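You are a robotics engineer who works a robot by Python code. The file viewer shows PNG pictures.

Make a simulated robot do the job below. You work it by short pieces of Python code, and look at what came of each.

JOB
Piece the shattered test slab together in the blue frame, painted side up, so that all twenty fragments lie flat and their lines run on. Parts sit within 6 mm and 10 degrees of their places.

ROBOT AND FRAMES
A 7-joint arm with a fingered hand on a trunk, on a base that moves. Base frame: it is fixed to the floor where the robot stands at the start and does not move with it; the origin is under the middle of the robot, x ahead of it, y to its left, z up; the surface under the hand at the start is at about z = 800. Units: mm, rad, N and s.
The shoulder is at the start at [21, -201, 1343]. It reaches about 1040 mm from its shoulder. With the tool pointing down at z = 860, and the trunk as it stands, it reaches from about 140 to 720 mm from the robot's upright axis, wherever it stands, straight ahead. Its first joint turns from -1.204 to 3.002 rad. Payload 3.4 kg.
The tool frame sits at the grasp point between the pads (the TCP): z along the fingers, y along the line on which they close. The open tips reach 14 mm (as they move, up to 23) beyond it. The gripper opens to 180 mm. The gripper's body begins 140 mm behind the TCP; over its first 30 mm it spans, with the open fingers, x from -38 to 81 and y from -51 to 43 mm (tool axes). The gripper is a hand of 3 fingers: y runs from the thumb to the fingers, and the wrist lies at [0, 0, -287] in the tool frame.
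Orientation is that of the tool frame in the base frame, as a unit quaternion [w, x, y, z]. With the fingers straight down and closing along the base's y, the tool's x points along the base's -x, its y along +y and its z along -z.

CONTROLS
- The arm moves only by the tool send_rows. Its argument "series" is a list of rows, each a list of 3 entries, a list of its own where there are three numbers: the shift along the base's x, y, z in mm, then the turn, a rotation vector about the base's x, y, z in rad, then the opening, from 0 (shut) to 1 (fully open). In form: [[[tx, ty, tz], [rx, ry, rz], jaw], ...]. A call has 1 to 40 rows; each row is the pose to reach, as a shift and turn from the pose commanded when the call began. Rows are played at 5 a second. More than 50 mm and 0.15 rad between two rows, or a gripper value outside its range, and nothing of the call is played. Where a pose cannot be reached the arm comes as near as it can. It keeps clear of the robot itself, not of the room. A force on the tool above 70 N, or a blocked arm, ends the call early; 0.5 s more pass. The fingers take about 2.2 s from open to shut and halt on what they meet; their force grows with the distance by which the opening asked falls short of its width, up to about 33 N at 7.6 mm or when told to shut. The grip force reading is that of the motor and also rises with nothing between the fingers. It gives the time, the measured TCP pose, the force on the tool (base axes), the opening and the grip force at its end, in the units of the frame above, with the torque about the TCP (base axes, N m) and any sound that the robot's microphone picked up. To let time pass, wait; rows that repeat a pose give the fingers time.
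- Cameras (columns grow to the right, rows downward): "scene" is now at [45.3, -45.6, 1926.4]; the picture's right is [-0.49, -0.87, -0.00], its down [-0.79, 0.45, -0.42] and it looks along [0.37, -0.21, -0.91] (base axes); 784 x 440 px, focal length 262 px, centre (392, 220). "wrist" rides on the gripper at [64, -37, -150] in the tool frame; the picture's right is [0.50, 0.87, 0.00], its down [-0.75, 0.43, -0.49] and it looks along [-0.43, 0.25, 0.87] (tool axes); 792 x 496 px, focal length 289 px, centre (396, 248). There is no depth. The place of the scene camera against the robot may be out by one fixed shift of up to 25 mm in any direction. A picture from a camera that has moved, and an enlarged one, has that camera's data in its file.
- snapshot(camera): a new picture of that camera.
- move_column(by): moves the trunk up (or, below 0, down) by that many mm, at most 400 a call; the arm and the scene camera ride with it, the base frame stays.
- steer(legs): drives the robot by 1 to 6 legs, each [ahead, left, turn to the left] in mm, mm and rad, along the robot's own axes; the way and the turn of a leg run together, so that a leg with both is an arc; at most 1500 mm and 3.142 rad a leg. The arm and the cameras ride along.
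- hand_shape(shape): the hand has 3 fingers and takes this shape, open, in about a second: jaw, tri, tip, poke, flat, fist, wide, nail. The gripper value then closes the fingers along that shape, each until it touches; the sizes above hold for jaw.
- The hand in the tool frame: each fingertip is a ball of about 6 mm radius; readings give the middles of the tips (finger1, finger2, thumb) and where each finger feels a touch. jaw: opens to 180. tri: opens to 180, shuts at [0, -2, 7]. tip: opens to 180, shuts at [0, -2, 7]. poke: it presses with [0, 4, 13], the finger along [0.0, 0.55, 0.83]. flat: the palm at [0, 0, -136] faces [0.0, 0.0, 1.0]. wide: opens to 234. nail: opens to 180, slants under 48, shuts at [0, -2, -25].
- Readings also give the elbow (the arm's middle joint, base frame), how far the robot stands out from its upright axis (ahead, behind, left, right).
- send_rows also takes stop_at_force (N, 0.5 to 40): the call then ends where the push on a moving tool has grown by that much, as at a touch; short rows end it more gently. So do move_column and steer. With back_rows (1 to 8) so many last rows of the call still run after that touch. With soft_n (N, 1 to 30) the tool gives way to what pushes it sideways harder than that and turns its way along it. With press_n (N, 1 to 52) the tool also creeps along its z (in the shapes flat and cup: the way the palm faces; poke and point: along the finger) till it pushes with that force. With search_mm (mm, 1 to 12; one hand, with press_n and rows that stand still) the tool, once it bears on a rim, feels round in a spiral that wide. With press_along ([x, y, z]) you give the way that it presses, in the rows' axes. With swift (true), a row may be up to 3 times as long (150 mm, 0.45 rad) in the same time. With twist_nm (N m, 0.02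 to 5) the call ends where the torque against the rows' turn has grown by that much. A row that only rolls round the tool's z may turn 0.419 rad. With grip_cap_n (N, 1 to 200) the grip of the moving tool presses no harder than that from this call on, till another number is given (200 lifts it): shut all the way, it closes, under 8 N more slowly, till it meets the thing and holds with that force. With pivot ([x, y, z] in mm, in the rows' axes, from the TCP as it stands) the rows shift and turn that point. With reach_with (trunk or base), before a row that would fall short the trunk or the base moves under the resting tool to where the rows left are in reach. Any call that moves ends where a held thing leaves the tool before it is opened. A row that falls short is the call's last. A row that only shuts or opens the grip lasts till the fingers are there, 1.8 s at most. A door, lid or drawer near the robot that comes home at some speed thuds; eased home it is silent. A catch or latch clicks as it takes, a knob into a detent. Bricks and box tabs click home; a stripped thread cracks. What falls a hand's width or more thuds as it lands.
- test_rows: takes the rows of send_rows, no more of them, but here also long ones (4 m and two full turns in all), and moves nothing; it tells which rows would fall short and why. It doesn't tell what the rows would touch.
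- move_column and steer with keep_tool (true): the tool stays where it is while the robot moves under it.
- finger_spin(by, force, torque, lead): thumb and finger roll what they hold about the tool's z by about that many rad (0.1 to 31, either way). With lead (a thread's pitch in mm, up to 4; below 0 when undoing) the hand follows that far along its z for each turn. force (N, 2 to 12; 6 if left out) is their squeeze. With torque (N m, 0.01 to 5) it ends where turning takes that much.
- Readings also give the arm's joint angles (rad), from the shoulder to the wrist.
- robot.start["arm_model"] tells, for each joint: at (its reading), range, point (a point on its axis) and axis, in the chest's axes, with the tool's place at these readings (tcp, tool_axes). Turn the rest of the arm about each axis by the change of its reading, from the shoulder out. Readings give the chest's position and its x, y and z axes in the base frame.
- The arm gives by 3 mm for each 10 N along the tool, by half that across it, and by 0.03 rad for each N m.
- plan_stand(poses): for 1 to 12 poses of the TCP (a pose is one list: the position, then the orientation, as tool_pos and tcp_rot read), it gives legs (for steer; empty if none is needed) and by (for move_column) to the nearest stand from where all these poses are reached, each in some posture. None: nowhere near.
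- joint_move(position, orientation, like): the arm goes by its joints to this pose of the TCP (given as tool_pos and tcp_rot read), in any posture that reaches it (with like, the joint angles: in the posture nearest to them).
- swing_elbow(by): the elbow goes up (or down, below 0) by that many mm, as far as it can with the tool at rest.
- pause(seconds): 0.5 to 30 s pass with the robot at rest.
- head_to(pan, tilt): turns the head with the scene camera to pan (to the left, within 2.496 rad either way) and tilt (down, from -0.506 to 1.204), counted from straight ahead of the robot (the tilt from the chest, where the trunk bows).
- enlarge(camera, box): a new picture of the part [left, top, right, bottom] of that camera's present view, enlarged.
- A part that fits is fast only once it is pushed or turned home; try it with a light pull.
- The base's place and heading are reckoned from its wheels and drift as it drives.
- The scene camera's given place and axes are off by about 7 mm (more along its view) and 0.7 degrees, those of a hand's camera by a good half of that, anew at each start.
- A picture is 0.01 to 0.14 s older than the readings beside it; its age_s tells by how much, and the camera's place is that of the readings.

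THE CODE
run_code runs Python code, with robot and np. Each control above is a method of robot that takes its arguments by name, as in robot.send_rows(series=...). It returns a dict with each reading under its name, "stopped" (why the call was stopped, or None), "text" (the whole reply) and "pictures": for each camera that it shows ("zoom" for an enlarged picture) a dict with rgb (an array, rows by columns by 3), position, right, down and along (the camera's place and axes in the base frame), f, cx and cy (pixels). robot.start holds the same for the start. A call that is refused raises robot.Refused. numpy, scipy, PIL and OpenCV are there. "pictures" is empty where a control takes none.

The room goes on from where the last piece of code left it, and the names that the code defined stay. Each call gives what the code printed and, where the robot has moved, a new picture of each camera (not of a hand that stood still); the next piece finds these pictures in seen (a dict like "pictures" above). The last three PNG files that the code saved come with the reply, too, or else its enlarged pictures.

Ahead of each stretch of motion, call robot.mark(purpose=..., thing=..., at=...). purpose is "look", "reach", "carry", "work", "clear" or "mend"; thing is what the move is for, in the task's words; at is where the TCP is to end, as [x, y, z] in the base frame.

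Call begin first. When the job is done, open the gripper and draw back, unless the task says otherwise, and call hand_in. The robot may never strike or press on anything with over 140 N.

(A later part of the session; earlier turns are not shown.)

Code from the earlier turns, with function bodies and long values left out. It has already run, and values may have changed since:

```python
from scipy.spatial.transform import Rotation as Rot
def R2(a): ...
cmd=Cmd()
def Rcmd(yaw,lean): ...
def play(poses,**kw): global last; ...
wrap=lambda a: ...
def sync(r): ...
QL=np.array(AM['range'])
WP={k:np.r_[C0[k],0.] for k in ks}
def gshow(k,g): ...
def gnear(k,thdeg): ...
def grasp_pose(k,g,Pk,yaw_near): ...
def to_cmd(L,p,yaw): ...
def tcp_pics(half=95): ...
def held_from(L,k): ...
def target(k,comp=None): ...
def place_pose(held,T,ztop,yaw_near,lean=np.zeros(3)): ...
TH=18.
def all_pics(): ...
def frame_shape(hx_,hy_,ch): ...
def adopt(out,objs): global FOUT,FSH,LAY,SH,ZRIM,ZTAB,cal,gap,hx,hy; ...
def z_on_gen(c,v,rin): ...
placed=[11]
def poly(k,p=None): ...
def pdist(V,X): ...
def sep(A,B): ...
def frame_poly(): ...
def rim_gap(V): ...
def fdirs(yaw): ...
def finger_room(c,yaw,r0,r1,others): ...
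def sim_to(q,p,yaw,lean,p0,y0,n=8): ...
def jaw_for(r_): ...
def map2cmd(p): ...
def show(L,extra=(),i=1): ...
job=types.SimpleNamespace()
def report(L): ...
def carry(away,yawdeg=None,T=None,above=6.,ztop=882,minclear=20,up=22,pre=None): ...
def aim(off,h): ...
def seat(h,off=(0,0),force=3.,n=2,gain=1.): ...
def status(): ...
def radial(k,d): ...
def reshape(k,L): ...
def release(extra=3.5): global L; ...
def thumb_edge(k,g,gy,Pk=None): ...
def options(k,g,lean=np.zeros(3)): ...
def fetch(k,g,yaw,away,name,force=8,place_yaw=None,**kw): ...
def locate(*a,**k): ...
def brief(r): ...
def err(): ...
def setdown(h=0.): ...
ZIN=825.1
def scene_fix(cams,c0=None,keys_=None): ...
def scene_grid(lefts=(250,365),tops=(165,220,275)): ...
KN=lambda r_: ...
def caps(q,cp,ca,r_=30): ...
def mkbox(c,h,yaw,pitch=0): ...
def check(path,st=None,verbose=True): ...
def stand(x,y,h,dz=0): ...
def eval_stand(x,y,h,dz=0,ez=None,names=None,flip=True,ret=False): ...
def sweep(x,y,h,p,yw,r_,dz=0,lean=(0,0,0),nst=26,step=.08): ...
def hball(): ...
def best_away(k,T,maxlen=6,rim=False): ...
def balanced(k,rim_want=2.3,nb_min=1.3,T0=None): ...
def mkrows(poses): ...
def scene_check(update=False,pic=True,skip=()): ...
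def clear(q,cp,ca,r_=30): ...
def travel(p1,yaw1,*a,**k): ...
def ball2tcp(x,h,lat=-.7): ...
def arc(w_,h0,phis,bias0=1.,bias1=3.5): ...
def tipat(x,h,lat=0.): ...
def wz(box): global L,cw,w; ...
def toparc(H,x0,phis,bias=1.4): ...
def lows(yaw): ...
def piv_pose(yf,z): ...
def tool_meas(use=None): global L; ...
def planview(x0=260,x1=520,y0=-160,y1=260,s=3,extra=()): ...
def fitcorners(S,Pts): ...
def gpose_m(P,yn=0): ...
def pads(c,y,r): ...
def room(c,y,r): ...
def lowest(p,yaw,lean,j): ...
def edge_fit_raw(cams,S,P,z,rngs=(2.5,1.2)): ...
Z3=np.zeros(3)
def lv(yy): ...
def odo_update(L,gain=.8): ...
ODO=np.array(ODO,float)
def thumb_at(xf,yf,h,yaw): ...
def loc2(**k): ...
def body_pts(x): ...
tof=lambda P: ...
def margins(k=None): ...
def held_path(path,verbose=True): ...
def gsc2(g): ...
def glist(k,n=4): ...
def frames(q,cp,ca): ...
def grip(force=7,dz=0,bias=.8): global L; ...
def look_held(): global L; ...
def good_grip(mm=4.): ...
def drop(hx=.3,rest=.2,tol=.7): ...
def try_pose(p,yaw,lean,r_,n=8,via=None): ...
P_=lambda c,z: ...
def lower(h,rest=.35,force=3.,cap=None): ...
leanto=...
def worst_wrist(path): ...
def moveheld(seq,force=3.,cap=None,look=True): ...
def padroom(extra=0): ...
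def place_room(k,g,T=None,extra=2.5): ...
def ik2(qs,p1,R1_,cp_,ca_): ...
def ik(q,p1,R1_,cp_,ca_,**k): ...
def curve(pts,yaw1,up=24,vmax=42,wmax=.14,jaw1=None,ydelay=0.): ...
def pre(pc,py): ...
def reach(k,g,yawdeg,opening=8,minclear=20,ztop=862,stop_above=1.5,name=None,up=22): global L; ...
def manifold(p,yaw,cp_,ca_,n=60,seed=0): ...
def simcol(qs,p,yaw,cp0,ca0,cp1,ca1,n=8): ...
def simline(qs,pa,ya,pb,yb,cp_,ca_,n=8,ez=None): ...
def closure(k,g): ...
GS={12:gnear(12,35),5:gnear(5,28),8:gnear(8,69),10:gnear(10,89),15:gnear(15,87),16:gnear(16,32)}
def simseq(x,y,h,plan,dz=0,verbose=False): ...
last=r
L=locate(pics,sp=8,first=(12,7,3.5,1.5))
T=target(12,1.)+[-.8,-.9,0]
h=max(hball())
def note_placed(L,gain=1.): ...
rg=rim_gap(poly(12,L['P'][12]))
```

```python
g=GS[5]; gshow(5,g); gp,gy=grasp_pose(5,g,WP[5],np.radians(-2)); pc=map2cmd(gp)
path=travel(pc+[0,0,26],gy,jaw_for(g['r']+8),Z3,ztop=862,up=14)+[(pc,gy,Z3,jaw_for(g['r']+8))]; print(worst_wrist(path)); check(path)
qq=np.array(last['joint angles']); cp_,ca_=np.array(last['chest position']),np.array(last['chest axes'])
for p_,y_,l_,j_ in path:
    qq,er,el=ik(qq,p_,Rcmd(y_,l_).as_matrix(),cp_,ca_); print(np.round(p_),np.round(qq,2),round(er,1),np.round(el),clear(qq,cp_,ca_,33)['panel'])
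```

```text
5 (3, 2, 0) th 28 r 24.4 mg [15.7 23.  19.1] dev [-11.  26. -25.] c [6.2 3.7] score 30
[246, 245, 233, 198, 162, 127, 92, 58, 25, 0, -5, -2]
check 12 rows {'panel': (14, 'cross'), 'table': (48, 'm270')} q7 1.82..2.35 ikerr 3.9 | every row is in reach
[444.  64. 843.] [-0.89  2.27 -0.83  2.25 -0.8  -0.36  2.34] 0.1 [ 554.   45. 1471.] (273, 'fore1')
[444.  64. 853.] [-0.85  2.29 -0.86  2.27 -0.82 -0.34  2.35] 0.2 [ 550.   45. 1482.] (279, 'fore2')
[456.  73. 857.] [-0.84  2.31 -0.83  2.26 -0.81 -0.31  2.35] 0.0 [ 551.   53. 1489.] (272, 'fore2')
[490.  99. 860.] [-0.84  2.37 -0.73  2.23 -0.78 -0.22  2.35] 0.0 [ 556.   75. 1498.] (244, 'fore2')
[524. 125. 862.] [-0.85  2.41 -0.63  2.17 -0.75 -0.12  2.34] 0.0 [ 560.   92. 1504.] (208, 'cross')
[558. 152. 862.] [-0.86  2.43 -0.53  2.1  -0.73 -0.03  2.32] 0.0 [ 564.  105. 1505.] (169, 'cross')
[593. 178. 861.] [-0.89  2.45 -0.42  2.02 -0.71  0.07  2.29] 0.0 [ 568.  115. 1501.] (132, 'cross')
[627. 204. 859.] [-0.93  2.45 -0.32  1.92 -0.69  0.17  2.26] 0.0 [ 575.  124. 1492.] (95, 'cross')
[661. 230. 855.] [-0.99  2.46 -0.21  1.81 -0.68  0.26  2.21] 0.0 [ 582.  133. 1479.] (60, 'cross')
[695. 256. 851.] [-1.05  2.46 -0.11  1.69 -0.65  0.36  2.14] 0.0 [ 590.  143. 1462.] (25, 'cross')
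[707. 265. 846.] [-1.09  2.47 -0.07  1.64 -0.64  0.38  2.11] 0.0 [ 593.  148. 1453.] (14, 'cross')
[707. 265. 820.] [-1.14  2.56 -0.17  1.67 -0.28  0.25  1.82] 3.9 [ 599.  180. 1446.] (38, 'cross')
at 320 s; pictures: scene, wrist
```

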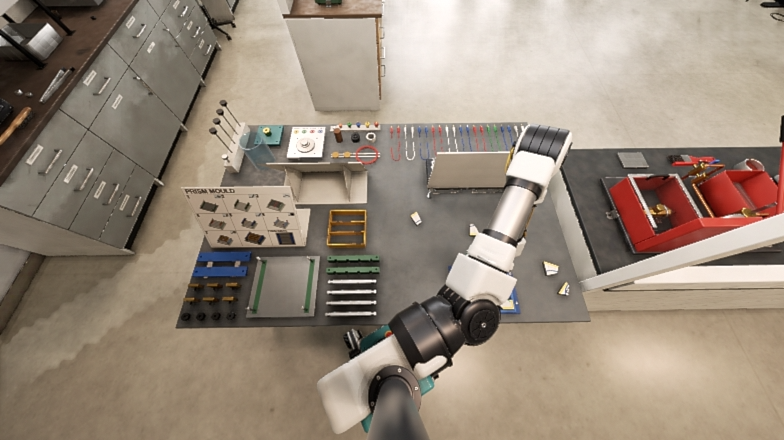

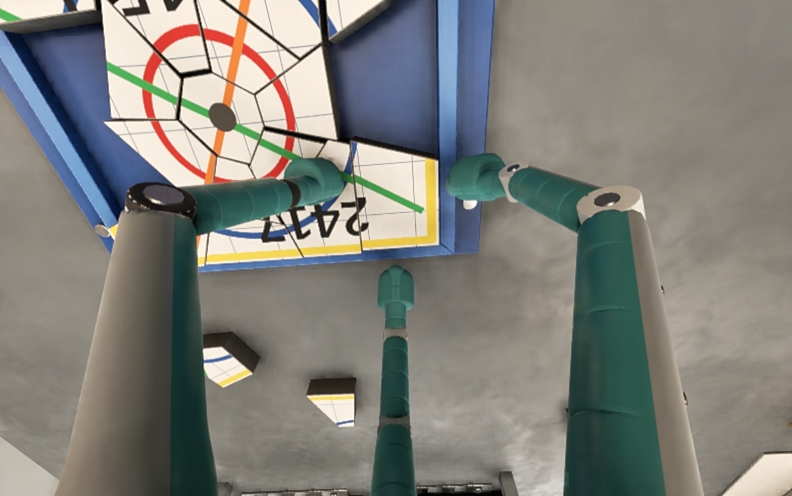

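```python
job.k=5; job.g=g; job.lean=np.zeros(3); job.name='slab fragment 5'; j5=jaw_for(g['r']+8)
path=travel(pc+[-42,-16,26],gy,j5,Z3,ztop=860,up=14); print(worst_wrist(path)); m,ok=check(path); assert ok and m>25
robot.mark(purpose='reach',thing=job.name,at=pc.tolist()); r=play(path); print(r['joint angles'])
L=loc2(free={5:3}); print(list(L['P']),L['d'],L['p']); show(L,i=0)
if 5 in L['P']: WP[5]=L['P'][5].copy()
gp,gy=grasp_pose(5,g,WP[5],L['yaw']); p1,y1=to_cmd(L,gp+[0,0,1.5],gy)
path=[(cmd.p+f_*(p1+[0,0,18]-cmd.p),cmd.yaw+f_*(y1-cmd.yaw),Z3,j5) for f_ in (.25,.7,1.)]+[(p1+[0,0,z_],y1,Z3,j5) for z_ in (8,2,0)]
check(path); qq=np.array(last['joint angles']); cp_,ca_=np.array(last['chest position']),np.array(last['chest axes'])
for p_,y_,l_,j_ in path:
    qq,er,el=ik(qq,p_,Rcmd(y_,l_).as_matrix(),cp_,ca_); print(np.round(p_),np.round(qq,2),round(er,1),np.round(el),clear(qq,cp_,ca_,33)['panel'])
```

```text
[246, 245, 233, 199, 165, 131, 97, 64, 35, 27]
check 10 rows {'panel': (54, 'cross'), 'table': (67, 'm30')} q7 2.16..2.35 ikerr 0.2 | every row is in reach
t 322.4 stop None pos [665.0, 252.0, 847.2] F [0.4, 0.4, 0.6] gap 54.9 grip 0.1 q7 2.16 elbow [ 586.  156. 1475.] radii [32.5 33.6 31.9] touch z [] []
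[-1.019, 2.506, -0.178, 1.803, -0.663, 0.258, 2.157]
  tool-cmd [ 0.5 -2.9  1.5] {5: ([2.2, 2.0, 0.1], 114, 0.11)}
[5] [-1.39946946e+00 -1.28995904e+00  1.16491647e+00 -5.79184143e-04
  1.44607461e-03 -2.43067730e-04] [665.19989557 245.93288283 847.83453921]
check 6 rows {'panel': (14, 'cross'), 'table': (47, 'm270')} q7 1.82..2.13 ikerr 1.1 | every row is in reach
[676. 253. 845.] [-1.04  2.48 -0.15  1.75 -0.65  0.29  2.13] 0.0 [ 590.  149. 1465.] (45, 'cross')
[696. 261. 842.] [-1.08  2.48 -0.1   1.68 -0.63  0.34  2.1 ] 0.0 [ 593.  150. 1455.] (27, 'cross')
[709. 266. 840.] [-1.1   2.47 -0.08  1.63 -0.61  0.37  2.08] 0.0 [ 595.  152. 1448.] (14, 'cross')
[709. 266. 830.] [-1.13  2.47 -0.06  1.61 -0.61  0.36  2.08] 0.0 [ 598.  153. 1440.] (16, 'cross')
[709. 266. 824.] [-1.14  2.53 -0.13  1.64 -0.4   0.3   1.92] 0.0 [ 600.  173. 1442.] (27, 'cross')
[709. 266. 822.] [-1.14  2.56 -0.17  1.66 -0.28  0.27  1.82] 1.1 [ 600.  182. 1444.] (34, 'cross')
at 322 s; pictures: scene, wrist, a.png
```

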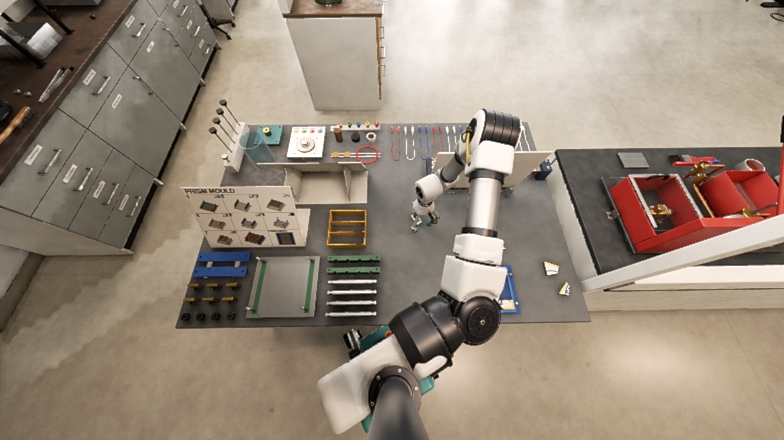

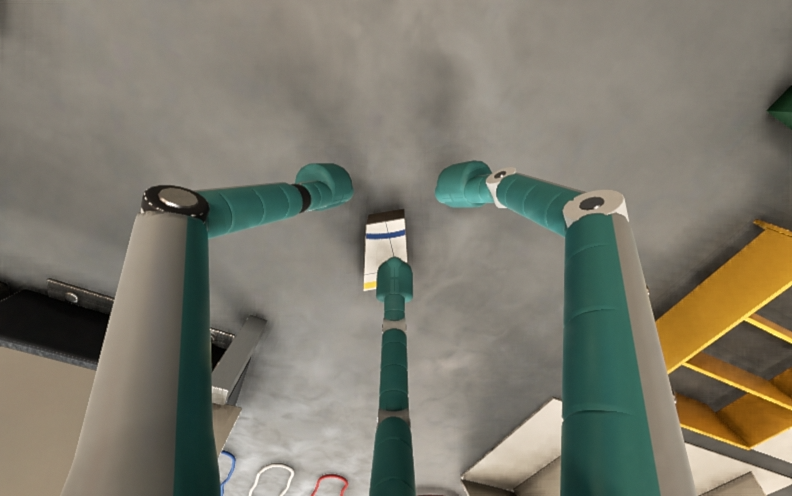

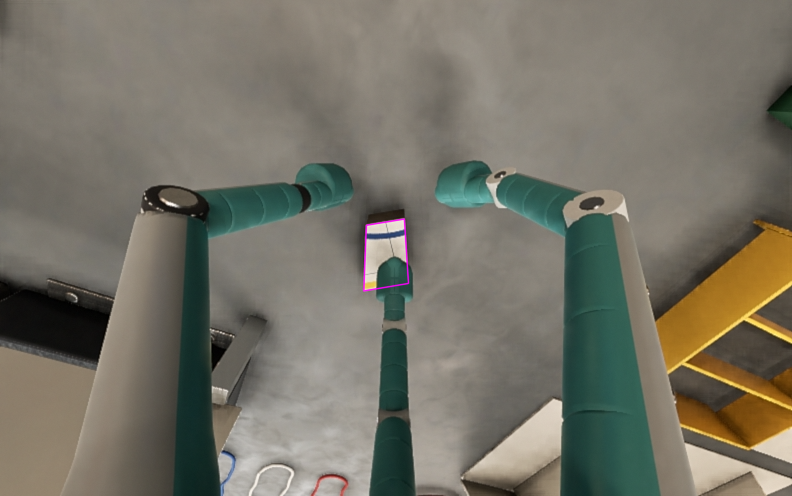

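```python
ln5=leanto(3.5,150); job.lean=ln5
path=[(cmd.p+f_*(p1+[0,0,18]-cmd.p),cmd.yaw+f_*(y1-cmd.yaw),ln5*min(1,f_*1.4),j5) for f_ in (.25,.7,1.)]+[(p1+[0,0,z_],y1,ln5,j5) for z_ in (8,2,0)]
print(worst_wrist(path)); m,ok=check(path); assert ok and m>22
r=play(path); print(r['joint angles']); assert not r['stopped']
L=loc2(free={5:3}); gp,gy=grasp_pose(5,g,L['P'][5],L['yaw']); print('to grip',np.round(gp-L['p'],2),'%.1f deg'%np.degrees(gy-L['yaw']),np.degrees(L['lean']))
reshape(5,L); grip(8,bias=0,dz=-.3); print(last['fingertips'])
```

```text
[23, 19, 11, 12, 12, 13]
check 6 rows {'panel': (20, 'cross'), 'table': (44, 'm30')} q7 2.13..2.27 ikerr 0.9 | every row is in reach
Traceback (most recent call last):
  File "code176", line 3, in <module>
    print(worst_wrist(path)); m,ok=check(path); assert ok and m>22
                                                       ^^^^^^^^^^^
AssertionError
at 322 s; pictures: scene, wrist
```

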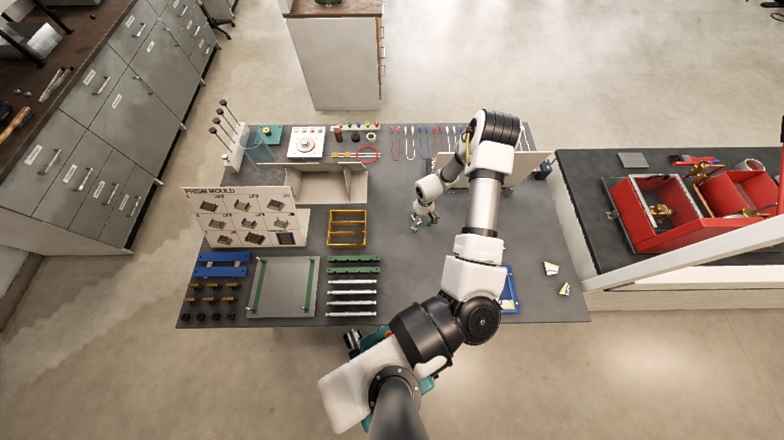

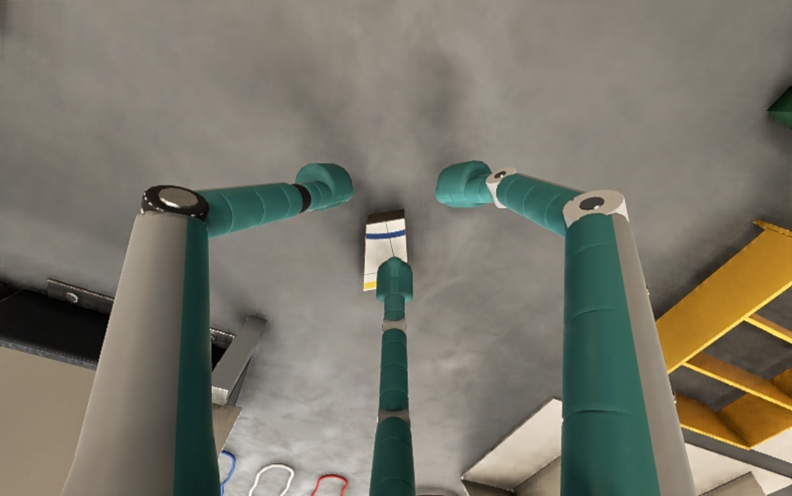

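```python
ln5=leanto(4.5,155); job.lean=ln5
path=[(cmd.p+f_*(p1+[0,0,18]-cmd.p),cmd.yaw+f_*(y1-cmd.yaw),ln5*min(1,f_*1.4),j5) for f_ in (.25,.7,1.)]+[(p1+[0,0,z_],y1,ln5,j5) for z_ in (8,2,0)]
print(worst_wrist(path)); m,ok=check(path); assert ok and m>=20
r=play(path); print(r['joint angles']); assert not r['stopped']
L=loc2(free={5:3}); gp,gy=grasp_pose(5,g,L['P'][5],L['yaw']); print('to grip',np.round(gp-L['p'],2),'%.1f deg'%np.degrees(gy-L['yaw']),np.degrees(L['lean']))
reshape(5,L); grip(8,bias=0,dz=-.5); print(last['fingertips'])
```

```text
[25, 24, 16, 17, 17, 18]
check 6 rows {'panel': (22, 'cross'), 'table': (43, 'm30')} q7 2.16..2.35 ikerr 0.5 | every row is in reach
t 324.0 stop None pos [709.4, 265.5, 822.8] F [0.8, 0.0, -0.4] gap 54.9 grip 0.0 q7 2.42 elbow [ 599.  163. 1442.] radii [32.5 33.6 31.9] touch z [] []
[-1.133, 2.498, -0.03, 1.644, -0.922, 0.326, 2.416]
  tool-cmd [ 0.9 -5.4  2. ] {5: ([0.6, -0.0, -0.1], 155, 0.09)}
to grip [ 0.28  2.08 -1.99] 0.1 deg [-1.84458625 -3.80621338  0.06129666]
reshape 5 [[0.09, -0.25], [0.05, 0.08], [-0.14, 0.0], [0.05, 0.01]]
t 326.5 stop None pos [708.1, 267.9, 820.6] F [0.3, 0.7, 0.9] gap 33.9 grip 6.0 q7 2.42 elbow [ 601.  168. 1441.] radii [23.4 19.6 21.7] touch z [7.2, 6.4, 6.0] []
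  tool-cmd [ 1.1 -5.1  0.8] {5: ([-2.8, -1.0, -0.4], 130, 0.08)}
held [ 8.99 -5.33 -0.39] depth 7.6
contacts (edge, margin, off face) [(2, 23.5, 1.8), (3, 16.6, 0.2), (0, 25.2, 0.4)]
[[20.4, 11.5, 6.5], [-16.9, 9.9, 6.1], [-0.2, -21.7, 6.6]]
at 326 s; pictures: scene, wrist, a.png
```

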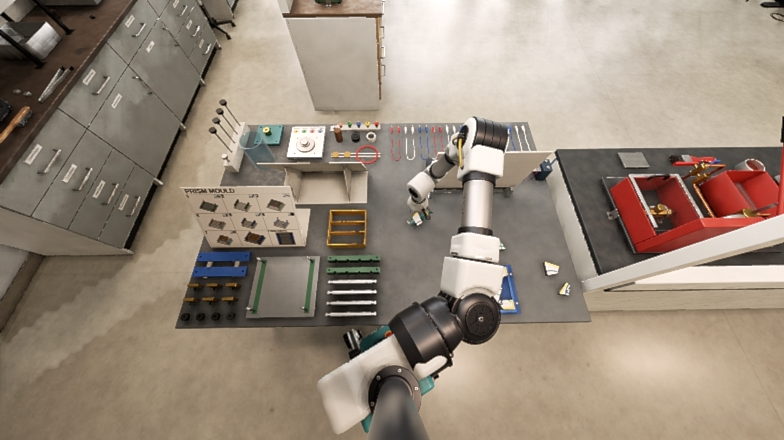

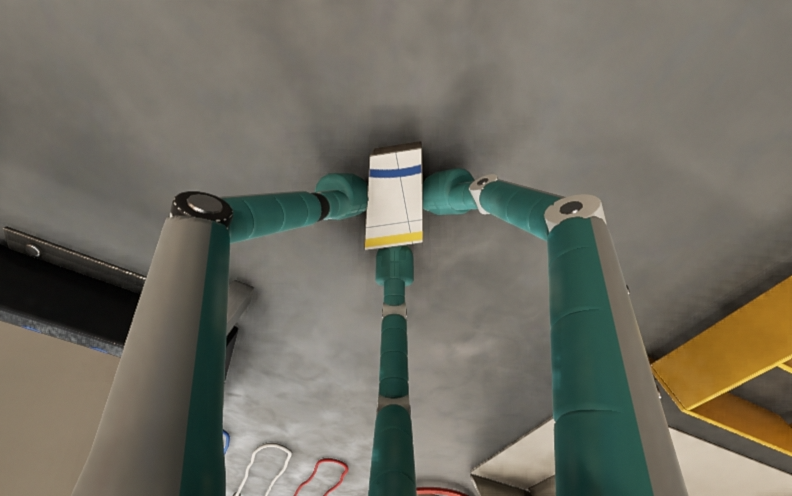

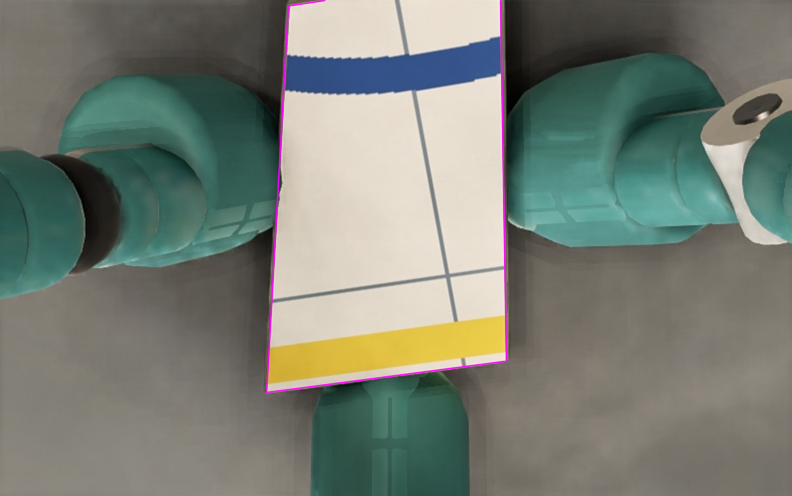

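```python
def carry2(away,T,above=6.,ztop=856,up=24,minclear=20,dl=None):
    k=job.k; job.T=T; job.away=np.array(away,float); dl=wrap(T[2]-WP[k][2]) if dl is None else np.radians(dl)
    job.lean=Rot.from_euler('z',dl).apply(cmd.lean)
    pp,py=place_pose(job.held,T+np.r_[job.away,0],ZIN+TH+above,cmd.yaw+dl,job.lean); pc=map2cmd(pp)
    path=travel(pc,py-ODO[2],None,job.lean,ztop=ztop,up=up); m,ok=check(path); assert m>=minclear and ok
    robot.mark(purpose='carry',thing=job.name+' into the blue frame',at=(pc-np.r_[job.away,TH+above-11]).tolist()); r=play(path)
    if r['stopped']: print(r['text']); sync(r)
    look_held(); print(last['joint angles']); margins(); print(np.round(hball(),1))
def gaps_at(k,T,offs):
    for o in offs: V=poly(k,T+np.r_[o,0]); print(o,{j:round(float(sep(V,poly(j))),2) for j in placed if sep(V,poly(j))<7},'rim',np.round(rim_gap(V)[rim_gap(V)<9],2))
assert good_grip()
T=target(5,1.)+[.8,-.9,0]; gaps_at(5,T,((0,0),(-5,2.5)))
carry2((-5,2.5),T,minclear=18)
```

```text
(0, 0) {7: 1.25, 18: 0.83, 12: -1.36} rim [2.15]
(-5, 2.5) {7: 3.92, 18: 6.3, 12: 4.11} rim [-0.56]
check 12 rows {'panel': (18, 'cross'), 'table': (50, 'm30')} q7 2.38..2.94 ikerr 0.2 | every row is in reach
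t 330.1 stop None pos [389.5, 75.9, 847.0] F [0.0, -0.4, -0.9] gap 33.3 grip 8.6 q7 2.53 elbow [ 444.  -90. 1444.] radii [22.8 20.1 21.7] touch z [6.8, 6.5, 6.4] []
  off target [-4.83  3.12] -0.81 deg above seat 21.5 gaps(paint) {7: 3.81, 1: 11.11, 18: 6.01, 12: 3.08} rim [-1.34] ball over neighbours 6.9
  seen {6: 106, 7: 121, 8: 32, 9: 81, 11: 59, 12: 112, 13: 65, 14: 144, 17: 79, 18: 159, 'F': 62, 1: 116, 5: 125} d [ 0.8  0.3 -1.1] tilt [-0.5 -0.4]
[-0.087, 1.923, -1.103, 2.459, -2.644, 0.597, 2.527]
contacts (edge, margin, off face) [(2, 22.6, 0.6), (3, 17.1, 0.7), (0, 27.0, 1.2)]
[-9.   2.3 12.1]
at 330 s; pictures: scene, wrist, a.png
```

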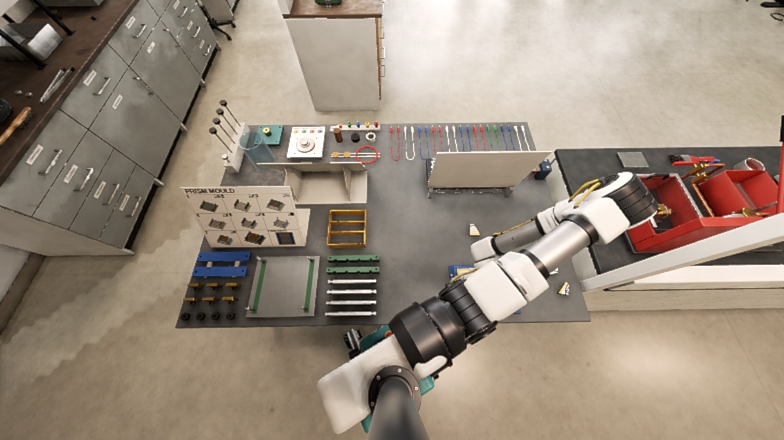

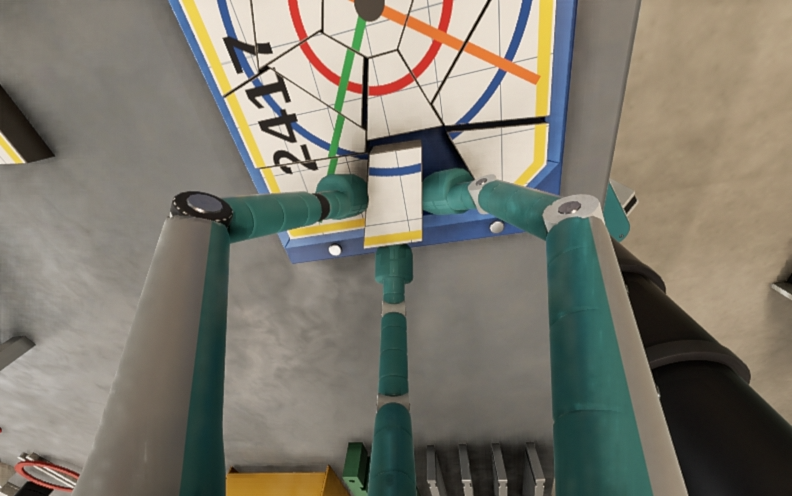

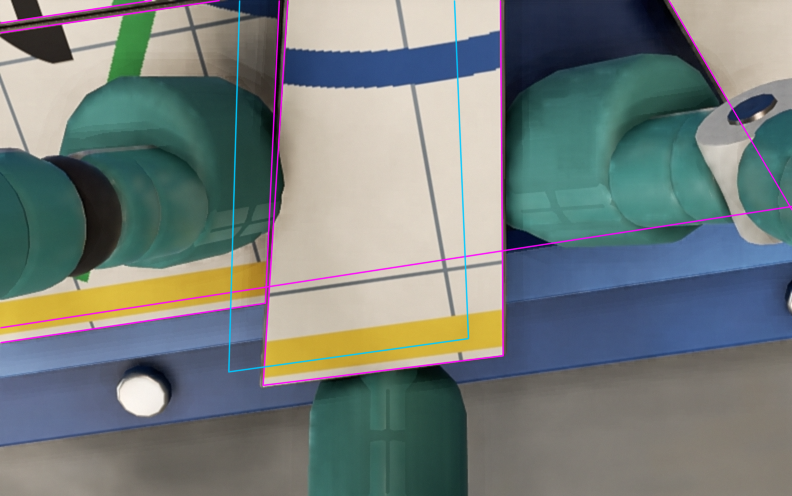

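```python
odo_update(L); h=max(hball()); padroom()
moveheld([((-4,1.8),20.5),((-4,1.8),16.5),((-3.7,1.6),h+1.),((-1.6,.6),h+.7),((.1,.1),h+.6)],cap=4); margins(); padroom(); status()
```

```text
pad room [(8.4, 6), (10.2, 12), (-18.2, 12)]
t 331.5 stop None pos [395.8, 72.5, 840.4] F [-0.8, 0.6, -0.4] gap 33.7 grip 3.7 q7 2.41 elbow [ 433. -103. 1441.] radii [23.9 20.9 21.7] touch z [7.6, 7.1, 7.6] []
  off target [0.25 0.2 ] 0.09 deg above seat 13.9 gaps(paint) {7: 0.91, 1: 8.19, 18: 0.92, 12: 0.72} rim [1.98] ball over neighbours -0.4
  seen {6: 94, 7: 119, 9: 81, 11: 57, 12: 109, 13: 64, 14: 149, 17: 82, 18: 152, 'F': 60, 1: 117, 5: 127} d [ 0.2  0.4 -0.6] tilt [ 0.1 -0.6]
contacts (edge, margin, off face) [(2, 23.1, 1.1), (3, 16.7, 1.6), (0, 26.5, 0.9)]
  pad room [(10.4, 6), (9.3, 12), (-21.0, 12)]
{11: ([0.9, 0.5], 0.4), 13: ([0.1, -0.6], -0.7), 7: ([0.0, -0.3], 1.0), 19: ([0.4, -1.3], 0.6), 17: ([1.0, -0.7], 0.6), 6: ([-0.3, 0.7], 0.7), 14: ([0.3, -1.6], 0.8), 1: ([1.6, -0.8], 0.1), 4: ([1.7, -0.7], -2.5), 3: ([1.2, -0.7], -0.7), 2: ([-0.4, -0.3], -0.2), 20: ([1.3, -0.1], 0.4), 9: ([-0.4, 0.5], -0.2), 18: ([0.2, 0.0], -0.2), 12: ([0.0, -0.7], -0.2)}
at 332 s; pictures: scene, wrist, a.png
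```

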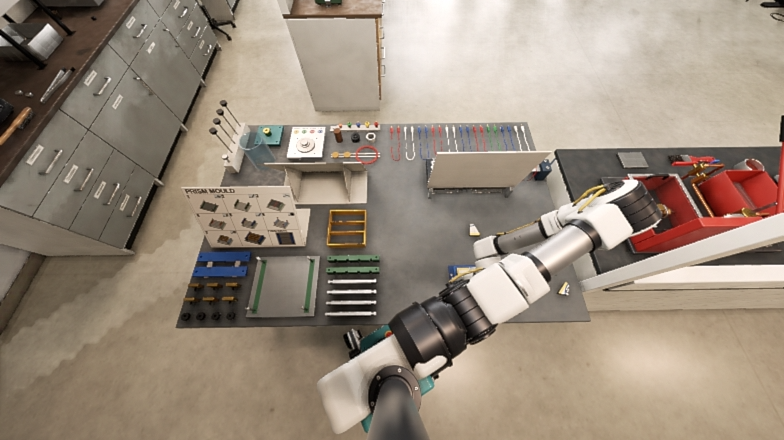

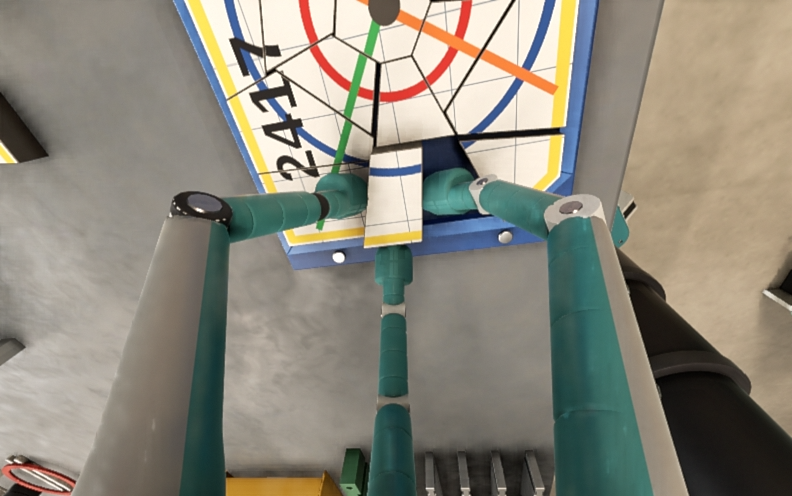

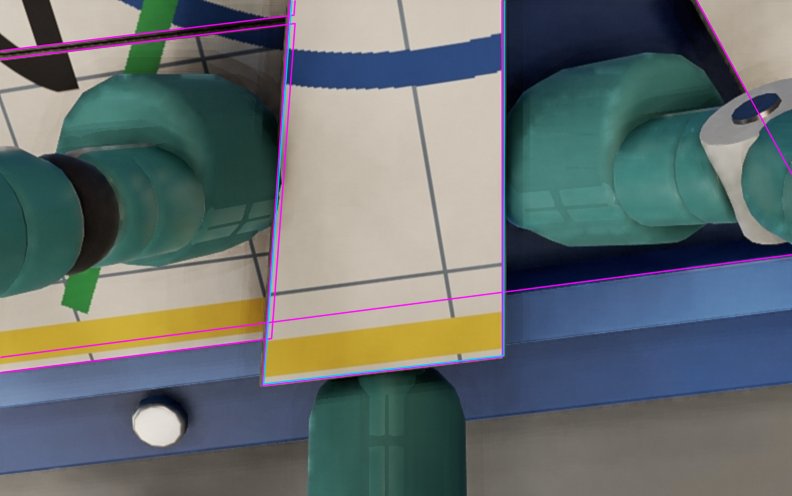

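```python
moveheld([((.1,0.),h+.1)])
rg=rim_gap(poly(5,L['P'][5]))
if not last['stopped'] and rg.min()>1.7 and err()[0]<.9: release(extra=2.2); status()
```

```text
t 332.2 stop None pos [396.1, 72.4, 839.6] F [0.4, 0.7, -0.4] gap 33.8 grip 3.1 q7 2.41 elbow [ 430. -106. 1437.] radii [23.9 20.9 21.7] touch z [6.7, 7.3, 7.6] []
  off target [0.19 0.13] 0.09 deg above seat 12.8 gaps(paint) {7: 1.01, 1: 8.14, 18: 1.03, 12: 0.81} rim [2.05] ball over neighbours -1.4
  seen {6: 95, 7: 125, 9: 83, 11: 60, 12: 109, 13: 65, 14: 151, 17: 82, 18: 152, 'F': 79, 1: 118, 5: 131} d [-0.6 -0.8 -0. ] tilt [-0.1 -0.5]
t 333.4 stop None pos [395.8, 70.6, 839.0] F [0.2, 0.4, -0.8] gap 43.4 grip 0.0 q7 2.41 elbow [ 430. -106. 1441.] radii [27.5 27.2 27.4] touch z [] []
  on release moved [-0.09  0.64  0.58] tilt [ 0.2 -0. ]
  off target [0.1  0.77] 0.68 deg above seat -0.7 gaps(paint) {7: 1.72, 1: 8.87, 18: 1.05, 12: 1.06} rim [1.27] ball over neighbours -1.7
{11: ([0.9, 0.4], 0.2), 13: ([0.1, -0.6], -0.7), 7: ([0.0, -0.4], 0.7), 19: ([0.4, -1.3], 0.6), 17: ([0.9, -0.8], 0.6), 6: ([-0.3, 0.7], 0.6), 14: ([0.2, -1.6], 0.8), 1: ([1.6, -0.8], 0.1), 4: ([1.7, -0.7], -2.5), 3: ([1.2, -0.7], -0.7), 2: ([-0.4, -0.3], -0.2), 20: ([1.3, -0.1], 0.4), 9: ([-0.4, 0.5], -0.2), 18: ([0.2, -0.0], -0.1), 12: ([0.2, -0.7], -0.1), 5: ([0.9, -0.1], 0.7)}
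at 333 s; pictures: scene, wrist, a.png
```

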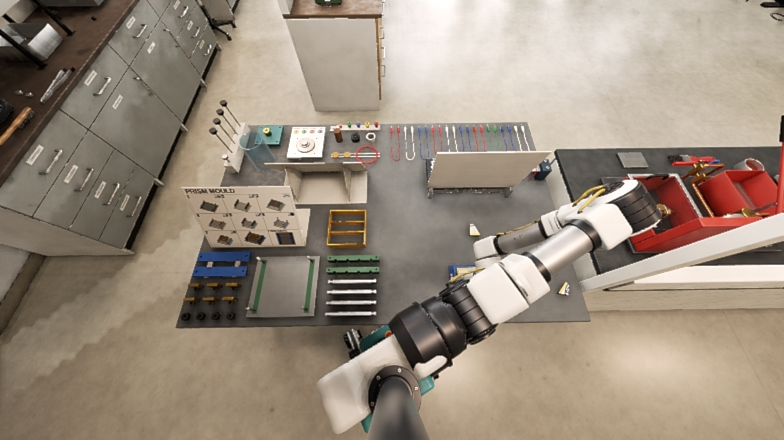

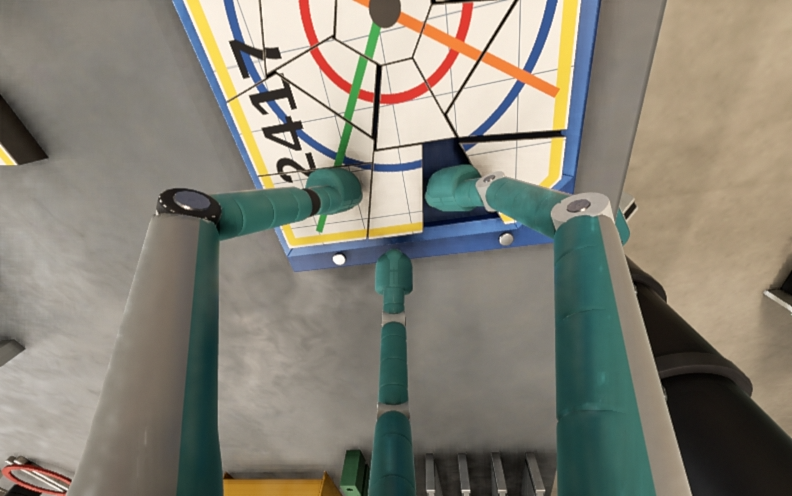

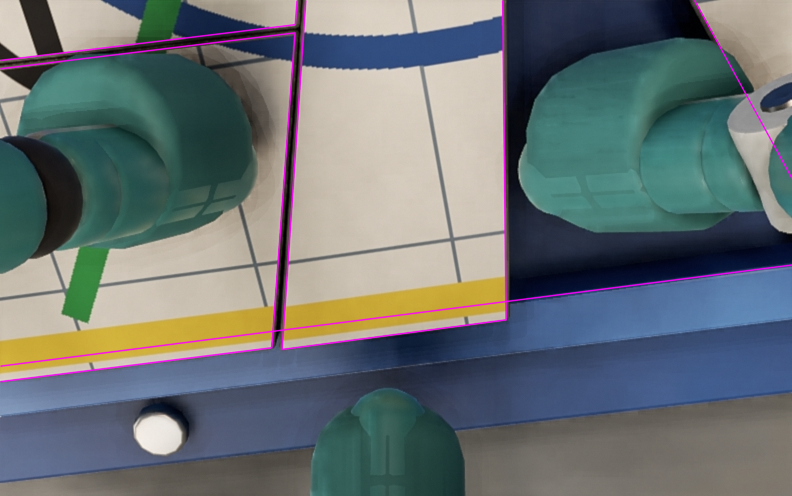

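```python
def simplan(plan,verbose=False):
    qs=np.array(last['joint angles']); cp_,ca_=np.array(last['chest position']),np.array(last['chest axes']); pa,ya=cmd.p+[0,0,15],cmd.yaw; out=[]; turn=0; score=[]
    for k,yd,dld in plan:
        gp,gy=grasp_pose(k,GS[k],WP[k],np.radians(yd)); T=target(k); dl=wrap(T[2]-WP[k][2]); dl+=2*np.pi*np.round((np.radians(dld)-dl)/2/np.pi)
        for nm,pb,yb in (('%d'%k,map2cmd(gp),gy),('>',map2cmd(np.r_[T[:2]+R2(T[2])@GS[k]['c'],838]),gy+dl)):
            mer=0; worst=(999,); mg_=9
            for f_ in np.arange(1,9)/8:
                qs,er,el=ik(qs,pa+f_*(pb-pa),Rcmd(ya+f_*(yb-ya),Z3).as_matrix(),cp_,ca_); mer=max(mer,er); mg_=min(mg_,np.minimum(qs-QL[:,0],QL[:,1]-qs)[[4,6]].min())
                worst=min([worst]+[(v[0],b[:3],v[1]) for b,v in clear(qs,cp_,ca_,GS[k]['r']+8).items() if b!='table'])
            out.append('%s %d e%.0f q5 %.1f q6 %.1f q7 %.1f %s'%(nm,np.degrees(yb),mer,qs[4],qs[5],qs[6],'%d%s/%s'%worst if worst[0]<70 else '')); turn+=abs(yb-ya); pa,ya=pb,yb
    print(' | '.join(out),'turn %.0f'%np.degrees(turn))
simplan([(8,39,-89),(10,59,-116),(15,-3,-68),(16,-118,134)])
simplan([(8,159,-89),(10,59,-116),(15,-3,-68),(16,-118,134)])
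simplan([(8,159,-89),(10,179,-116),(15,57,-68),(16,2,134)])
simplan([(8,159,-89),(10,59,-116),(15,57,-68),(16,-118,134)])
```

```text
8 39 e0 q5 -1.2 q6 0.6 q7 1.2  | > -49 e0 q5 -2.5 q6 0.6 q7 4.1  | 10 59 e0 q5 -2.7 q6 -0.3 q7 2.7  | > -57 e0 q5 -1.6 q6 -0.2 q7 3.2  | 15 -62 e0 q5 -2.5 q6 -0.6 q7 4.4  | > -131 e0 q5 -1.7 q6 -0.3 q7 4.8  | 16 -117 e0 q5 -2.2 q6 -0.7 q7 5.1 30pos/f150 | > 16 e0 q5 -1.1 q6 -0.5 q7 1.4 69pos/f150 turn 549
8 159 e0 q5 -2.6 q6 -0.3 q7 1.2  | > 70 e0 q5 -2.6 q6 0.6 q7 2.1  | 10 59 e0 q5 -2.3 q6 -0.4 q7 2.4  | > -57 e0 q5 -1.5 q6 -0.5 q7 3.2  | 15 -62 e0 q5 -2.4 q6 -0.7 q7 4.3  | > -131 e0 q5 -1.6 q6 -0.4 q7 4.7  | 16 -117 e0 q5 -2.2 q6 -0.8 q7 5.1 30pos/f150 | > 16 e0 q5 -1.2 q6 -0.5 q7 1.5 69pos/f150 turn 545
8 159 e0 q5 -2.6 q6 -0.3 q7 1.2  | > 70 e0 q5 -2.6 q6 0.6 q7 2.1  | 10 179 e0 q5 -2.8 q6 -0.2 q7 0.7  | > 62 e0 q5 -1.9 q6 -0.0 q7 1.3  | 15 57 e0 q5 -2.5 q6 -0.6 q7 2.3 35pos/cam | > -11 e0 q5 -1.7 q6 -0.3 q7 2.7 59pos/cam | 16 2 e0 q5 -2.2 q6 -0.7 q7 3.0 30pos/f270 | > 136 e0 q5 -1.1 q6 -0.4 q7 -0.7 69pos/f270 turn 642
8 159 e0 q5 -2.6 q6 -0.3 q7 1.2  | > 70 e0 q5 -2.6 q6 0.6 q7 2.1  | 10 59 e0 q5 -2.3 q6 -0.4 q7 2.4  | > -57 e0 q5 -1.5 q6 -0.5 q7 3.2  | 15 57 e0 q5 -2.5 q6 -0.6 q7 2.3 35pos/cam | > -11 e0 q5 -1.7 q6 -0.3 q7 2.7 59pos/cam | 16 -117 e0 q5 -2.2 q6 -0.8 q7 5.1 30pos/f150 | > 16 e0 q5 -1.2 q6 -0.5 q7 1.5 69pos/f150 turn 747
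at 333 s; pictures: none, as the robot has not moved
```

```python
g=GS[8]; gshow(8,g)
reach(8,g,159,up=14); assert not last['stopped']; print(last['joint angles'])
reshape(8,L); grip(8,bias=0); print(last['fingertips'])
```

```text
8 (3, 2, 1) th 69 r 23.6 mg [25.5 21.7 22.9] dev [-14.   8.  14.] c [-4.3 -0. ] score 17
pick yaw 160 f1,f2,thumb on [1, 2, 3] room [69.9 50.7 99. ]
check 21 rows {'panel': (73, 'cross'), 'table': (46, 'm270')} q7 1.21..2.40 ikerr 0.2 | every row is in reach
t 338.1 stop None pos [644.0, -0.2, 821.9] F [0.3, -0.1, 0.4] gap 51.8 grip 0.2 q7 1.16 elbow [ 590.  121. 1450.] radii [31.7 32.1 32.1] touch z [] []
  tool-cmd [-3.5 -3.8  1.4] {8: ([-0.1, 0.7, 0.0], 157, 0.13)}
  seen [2, 3, 5, 6, 7, 8, 9, 10, 11, 12, 13, 15, 18, 20, 'F', 1] [-4.8 -0.   0.6]
to grip [ 2.97  1.4  -1.36] -0.1 deg
[-1.073, 2.428, -0.471, 1.707, -2.639, -0.264, 1.164]
reshape 8 [[-0.03, -0.16], [-0.06, -0.12], [-0.01, -0.19], [-0.18, -0.02]]
t 340.5 stop None pos [646.4, 1.3, 822.7] F [-0.4, 0.6, -0.3] gap 33.2 grip 7.8 q7 1.17 elbow [ 591.  125. 1450.] radii [23.4 20.3 20.7] touch z [7.0, 7.2, 6.6] []
  tool-cmd [-3.  -4.   1.1] {8: ([2.4, -0.8, 1.1], 129, 0.11)}
held [ 5.99 -1.74  1.51] depth 5.7
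contacts (edge, margin, off face) [(1, 26.6, 1.0), (2, 21.8, 0.5), (3, 22.7, 1.2)]
[[20.1, 12.0, 6.3], [-17.6, 10.2, 5.8], [0.6, -20.7, 6.3]]
at 340 s; pictures: scene, wrist, a.png
```

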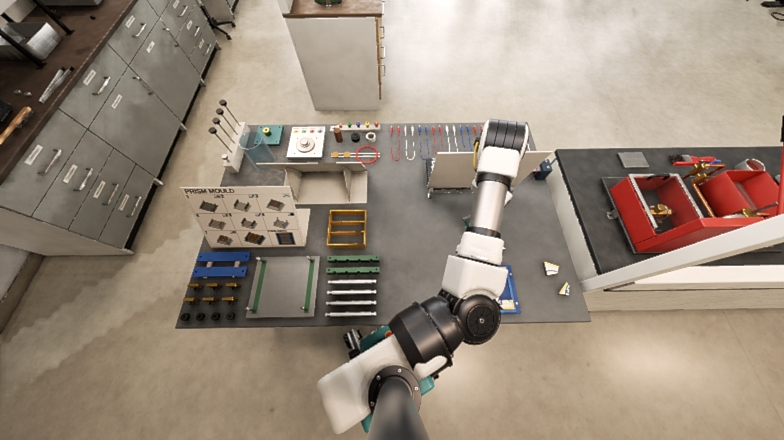

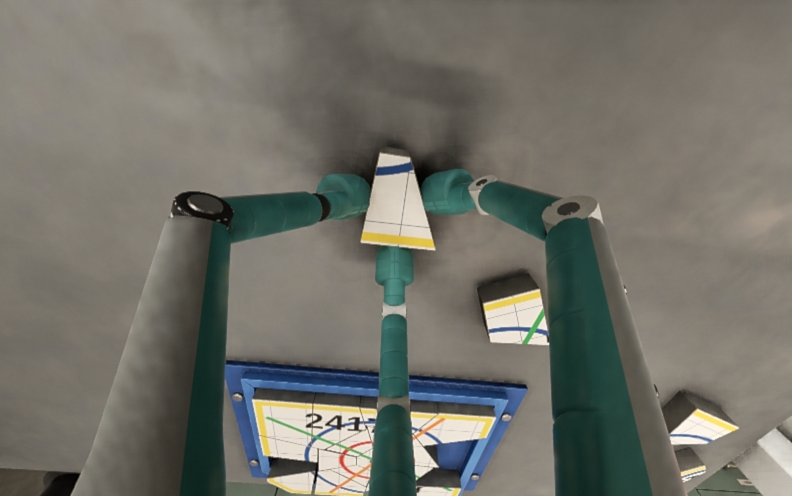

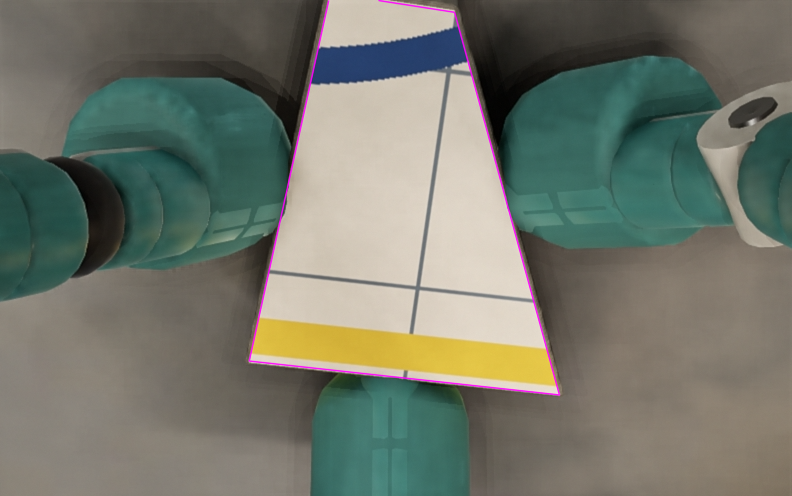

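```python
assert good_grip()
T=balanced(8,rim_want=2.4,nb_min=1.1); aw=best_away(8,T,maxlen=7); gaps_at(8,T,((0,0),aw))
VIA=(490,120); carry2(aw,T,above=6.,ztop=854)
```

```text
balanced [ 0.58 -0.9   0.15] {7: 1.4, 6: 1.57, 14: 2.41, 5: 1.93} rim [7.98 2.34]
away [-1.5  6.8] [3.3 2.4 2. ]
(0, 0) {7: 1.4, 6: 1.57, 14: 2.41, 5: 1.93} rim [7.98 2.34]
[-1.45538184  6.84703321] {6: 3.34, 5: 3.94} rim [ 2.29 -4.56]
check 16 rows {'panel': (67, 'cross'), 'table': (52, 'm150')} q7 1.17..2.19 ikerr 0.2 | every row is in reach
t 344.5 stop None pos [357.0, 76.2, 850.8] F [-0.5, -0.1, -1.1] gap 32.5 grip 7.8 q7 2.19 elbow [ 452.  -90. 1444.] radii [23.4 19.9 19.9] touch z [6.7, 6.5, 5.6] []
  off target [-4.43  6.34] 0.69 deg above seat 24.6 gaps(paint) {7: 7.82, 6: 0.26, 14: 7.2, 5: 6.85} rim [ 0.47 -4.42] ball over neighbours 12.8
  seen {5: 85, 6: 72, 7: 119, 9: 35, 11: 49, 12: 134, 14: 175, 17: 112, 18: 162, 19: 52, 'F': 45, 1: 112, 8: 126} d [-1.7  0.9 -0.1] tilt [-0.4  0.4]
[-0.178, 1.911, -1.038, 2.491, -2.59, 0.649, 2.192]
contacts (edge, margin, off face) [(1, 27.2, -0.0), (2, 20.3, 1.2), (3, 22.9, -0.0)]
[11.6  2.3 11.8]
at 345 s; pictures: scene, wrist, a.png
```

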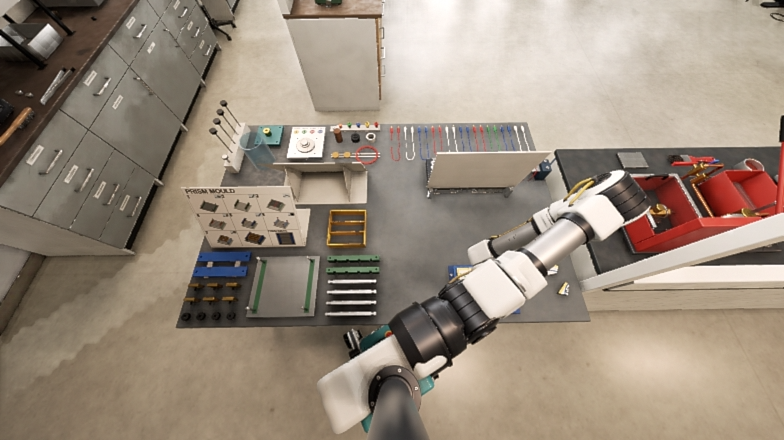

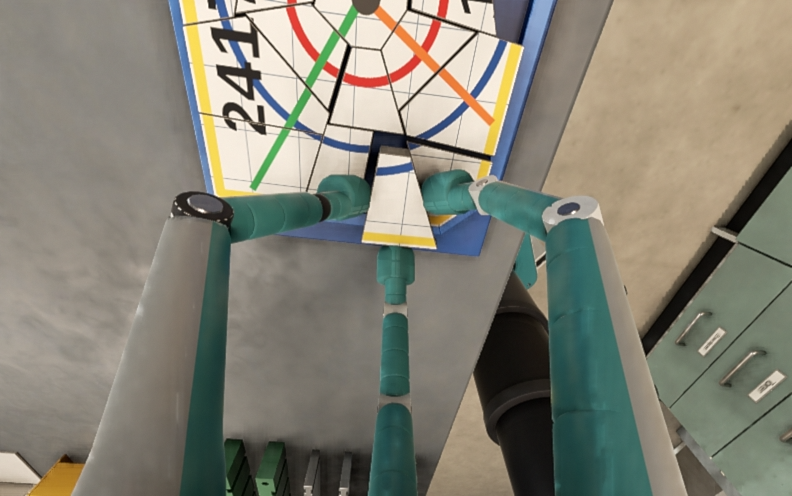

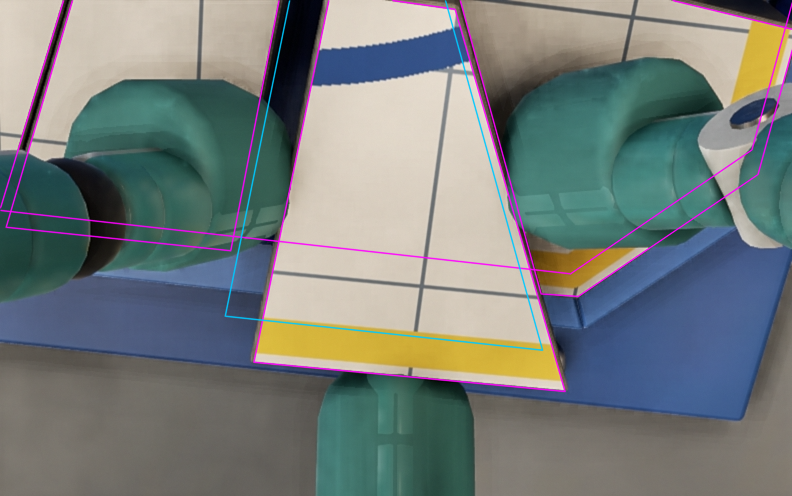

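```python
odo_update(L); h=max(hball()); a_=job.away
moveheld([(a_,23.5),(a_,20.5),(a_,16),(a_*.9,h+1.),(a_*.5,h+.7),(a_*.12,h+.5)],cap=3.5); margins(); status()
```

```text
t 346.2 stop None pos [361.5, 71.4, 838.8] F [0.4, -0.7, -1.1] gap 32.3 grip 3.8 q7 2.18 elbow [ 454.  -88. 1433.] radii [23.4 20.4 23.6] touch z [6.7, 7.5, 7.1] []
  off target [1.57 0.98] -0.20 deg above seat 11.3 gaps(paint) {7: 2.18, 6: 3.18, 14: 4.05, 5: 0.82} rim [8.47 1.34] ball over neighbours -0.4
  seen {5: 75, 6: 83, 7: 123, 9: 38, 11: 63, 12: 94, 13: 40, 14: 173, 17: 114, 18: 160, 19: 56, 'F': 51, 1: 111, 8: 137} d [-0.7  1.2  0.4] tilt [1.2 0.7]
contacts (edge, margin, off face) [(1, 27.3, 0.4), (2, 21.2, 0.7), (3, 23.0, -0.3)]
{11: ([0.7, 0.6], 0.1), 13: ([-0.1, -0.7], -0.9), 7: ([0.1, -0.3], 0.5), 19: ([-0.2, -0.4], 0.3), 17: ([0.9, -0.4], 0.4), 6: ([-0.2, 1.1], 0.5), 14: ([0.2, -1.3], 0.6), 1: ([1.5, -0.8], -0.1), 4: ([1.7, -0.7], -2.5), 3: ([1.2, -0.7], -0.7), 2: ([-0.4, -0.3], -0.2), 20: ([1.3, -0.1], 0.4), 9: ([-0.4, 0.5], -0.2), 18: ([0.2, -0.1], -0.4), 12: ([0.4, -0.8], -0.5), 5: ([1.1, -0.3], -0.1)}
at 346 s; pictures: scene, wrist, a.png
```

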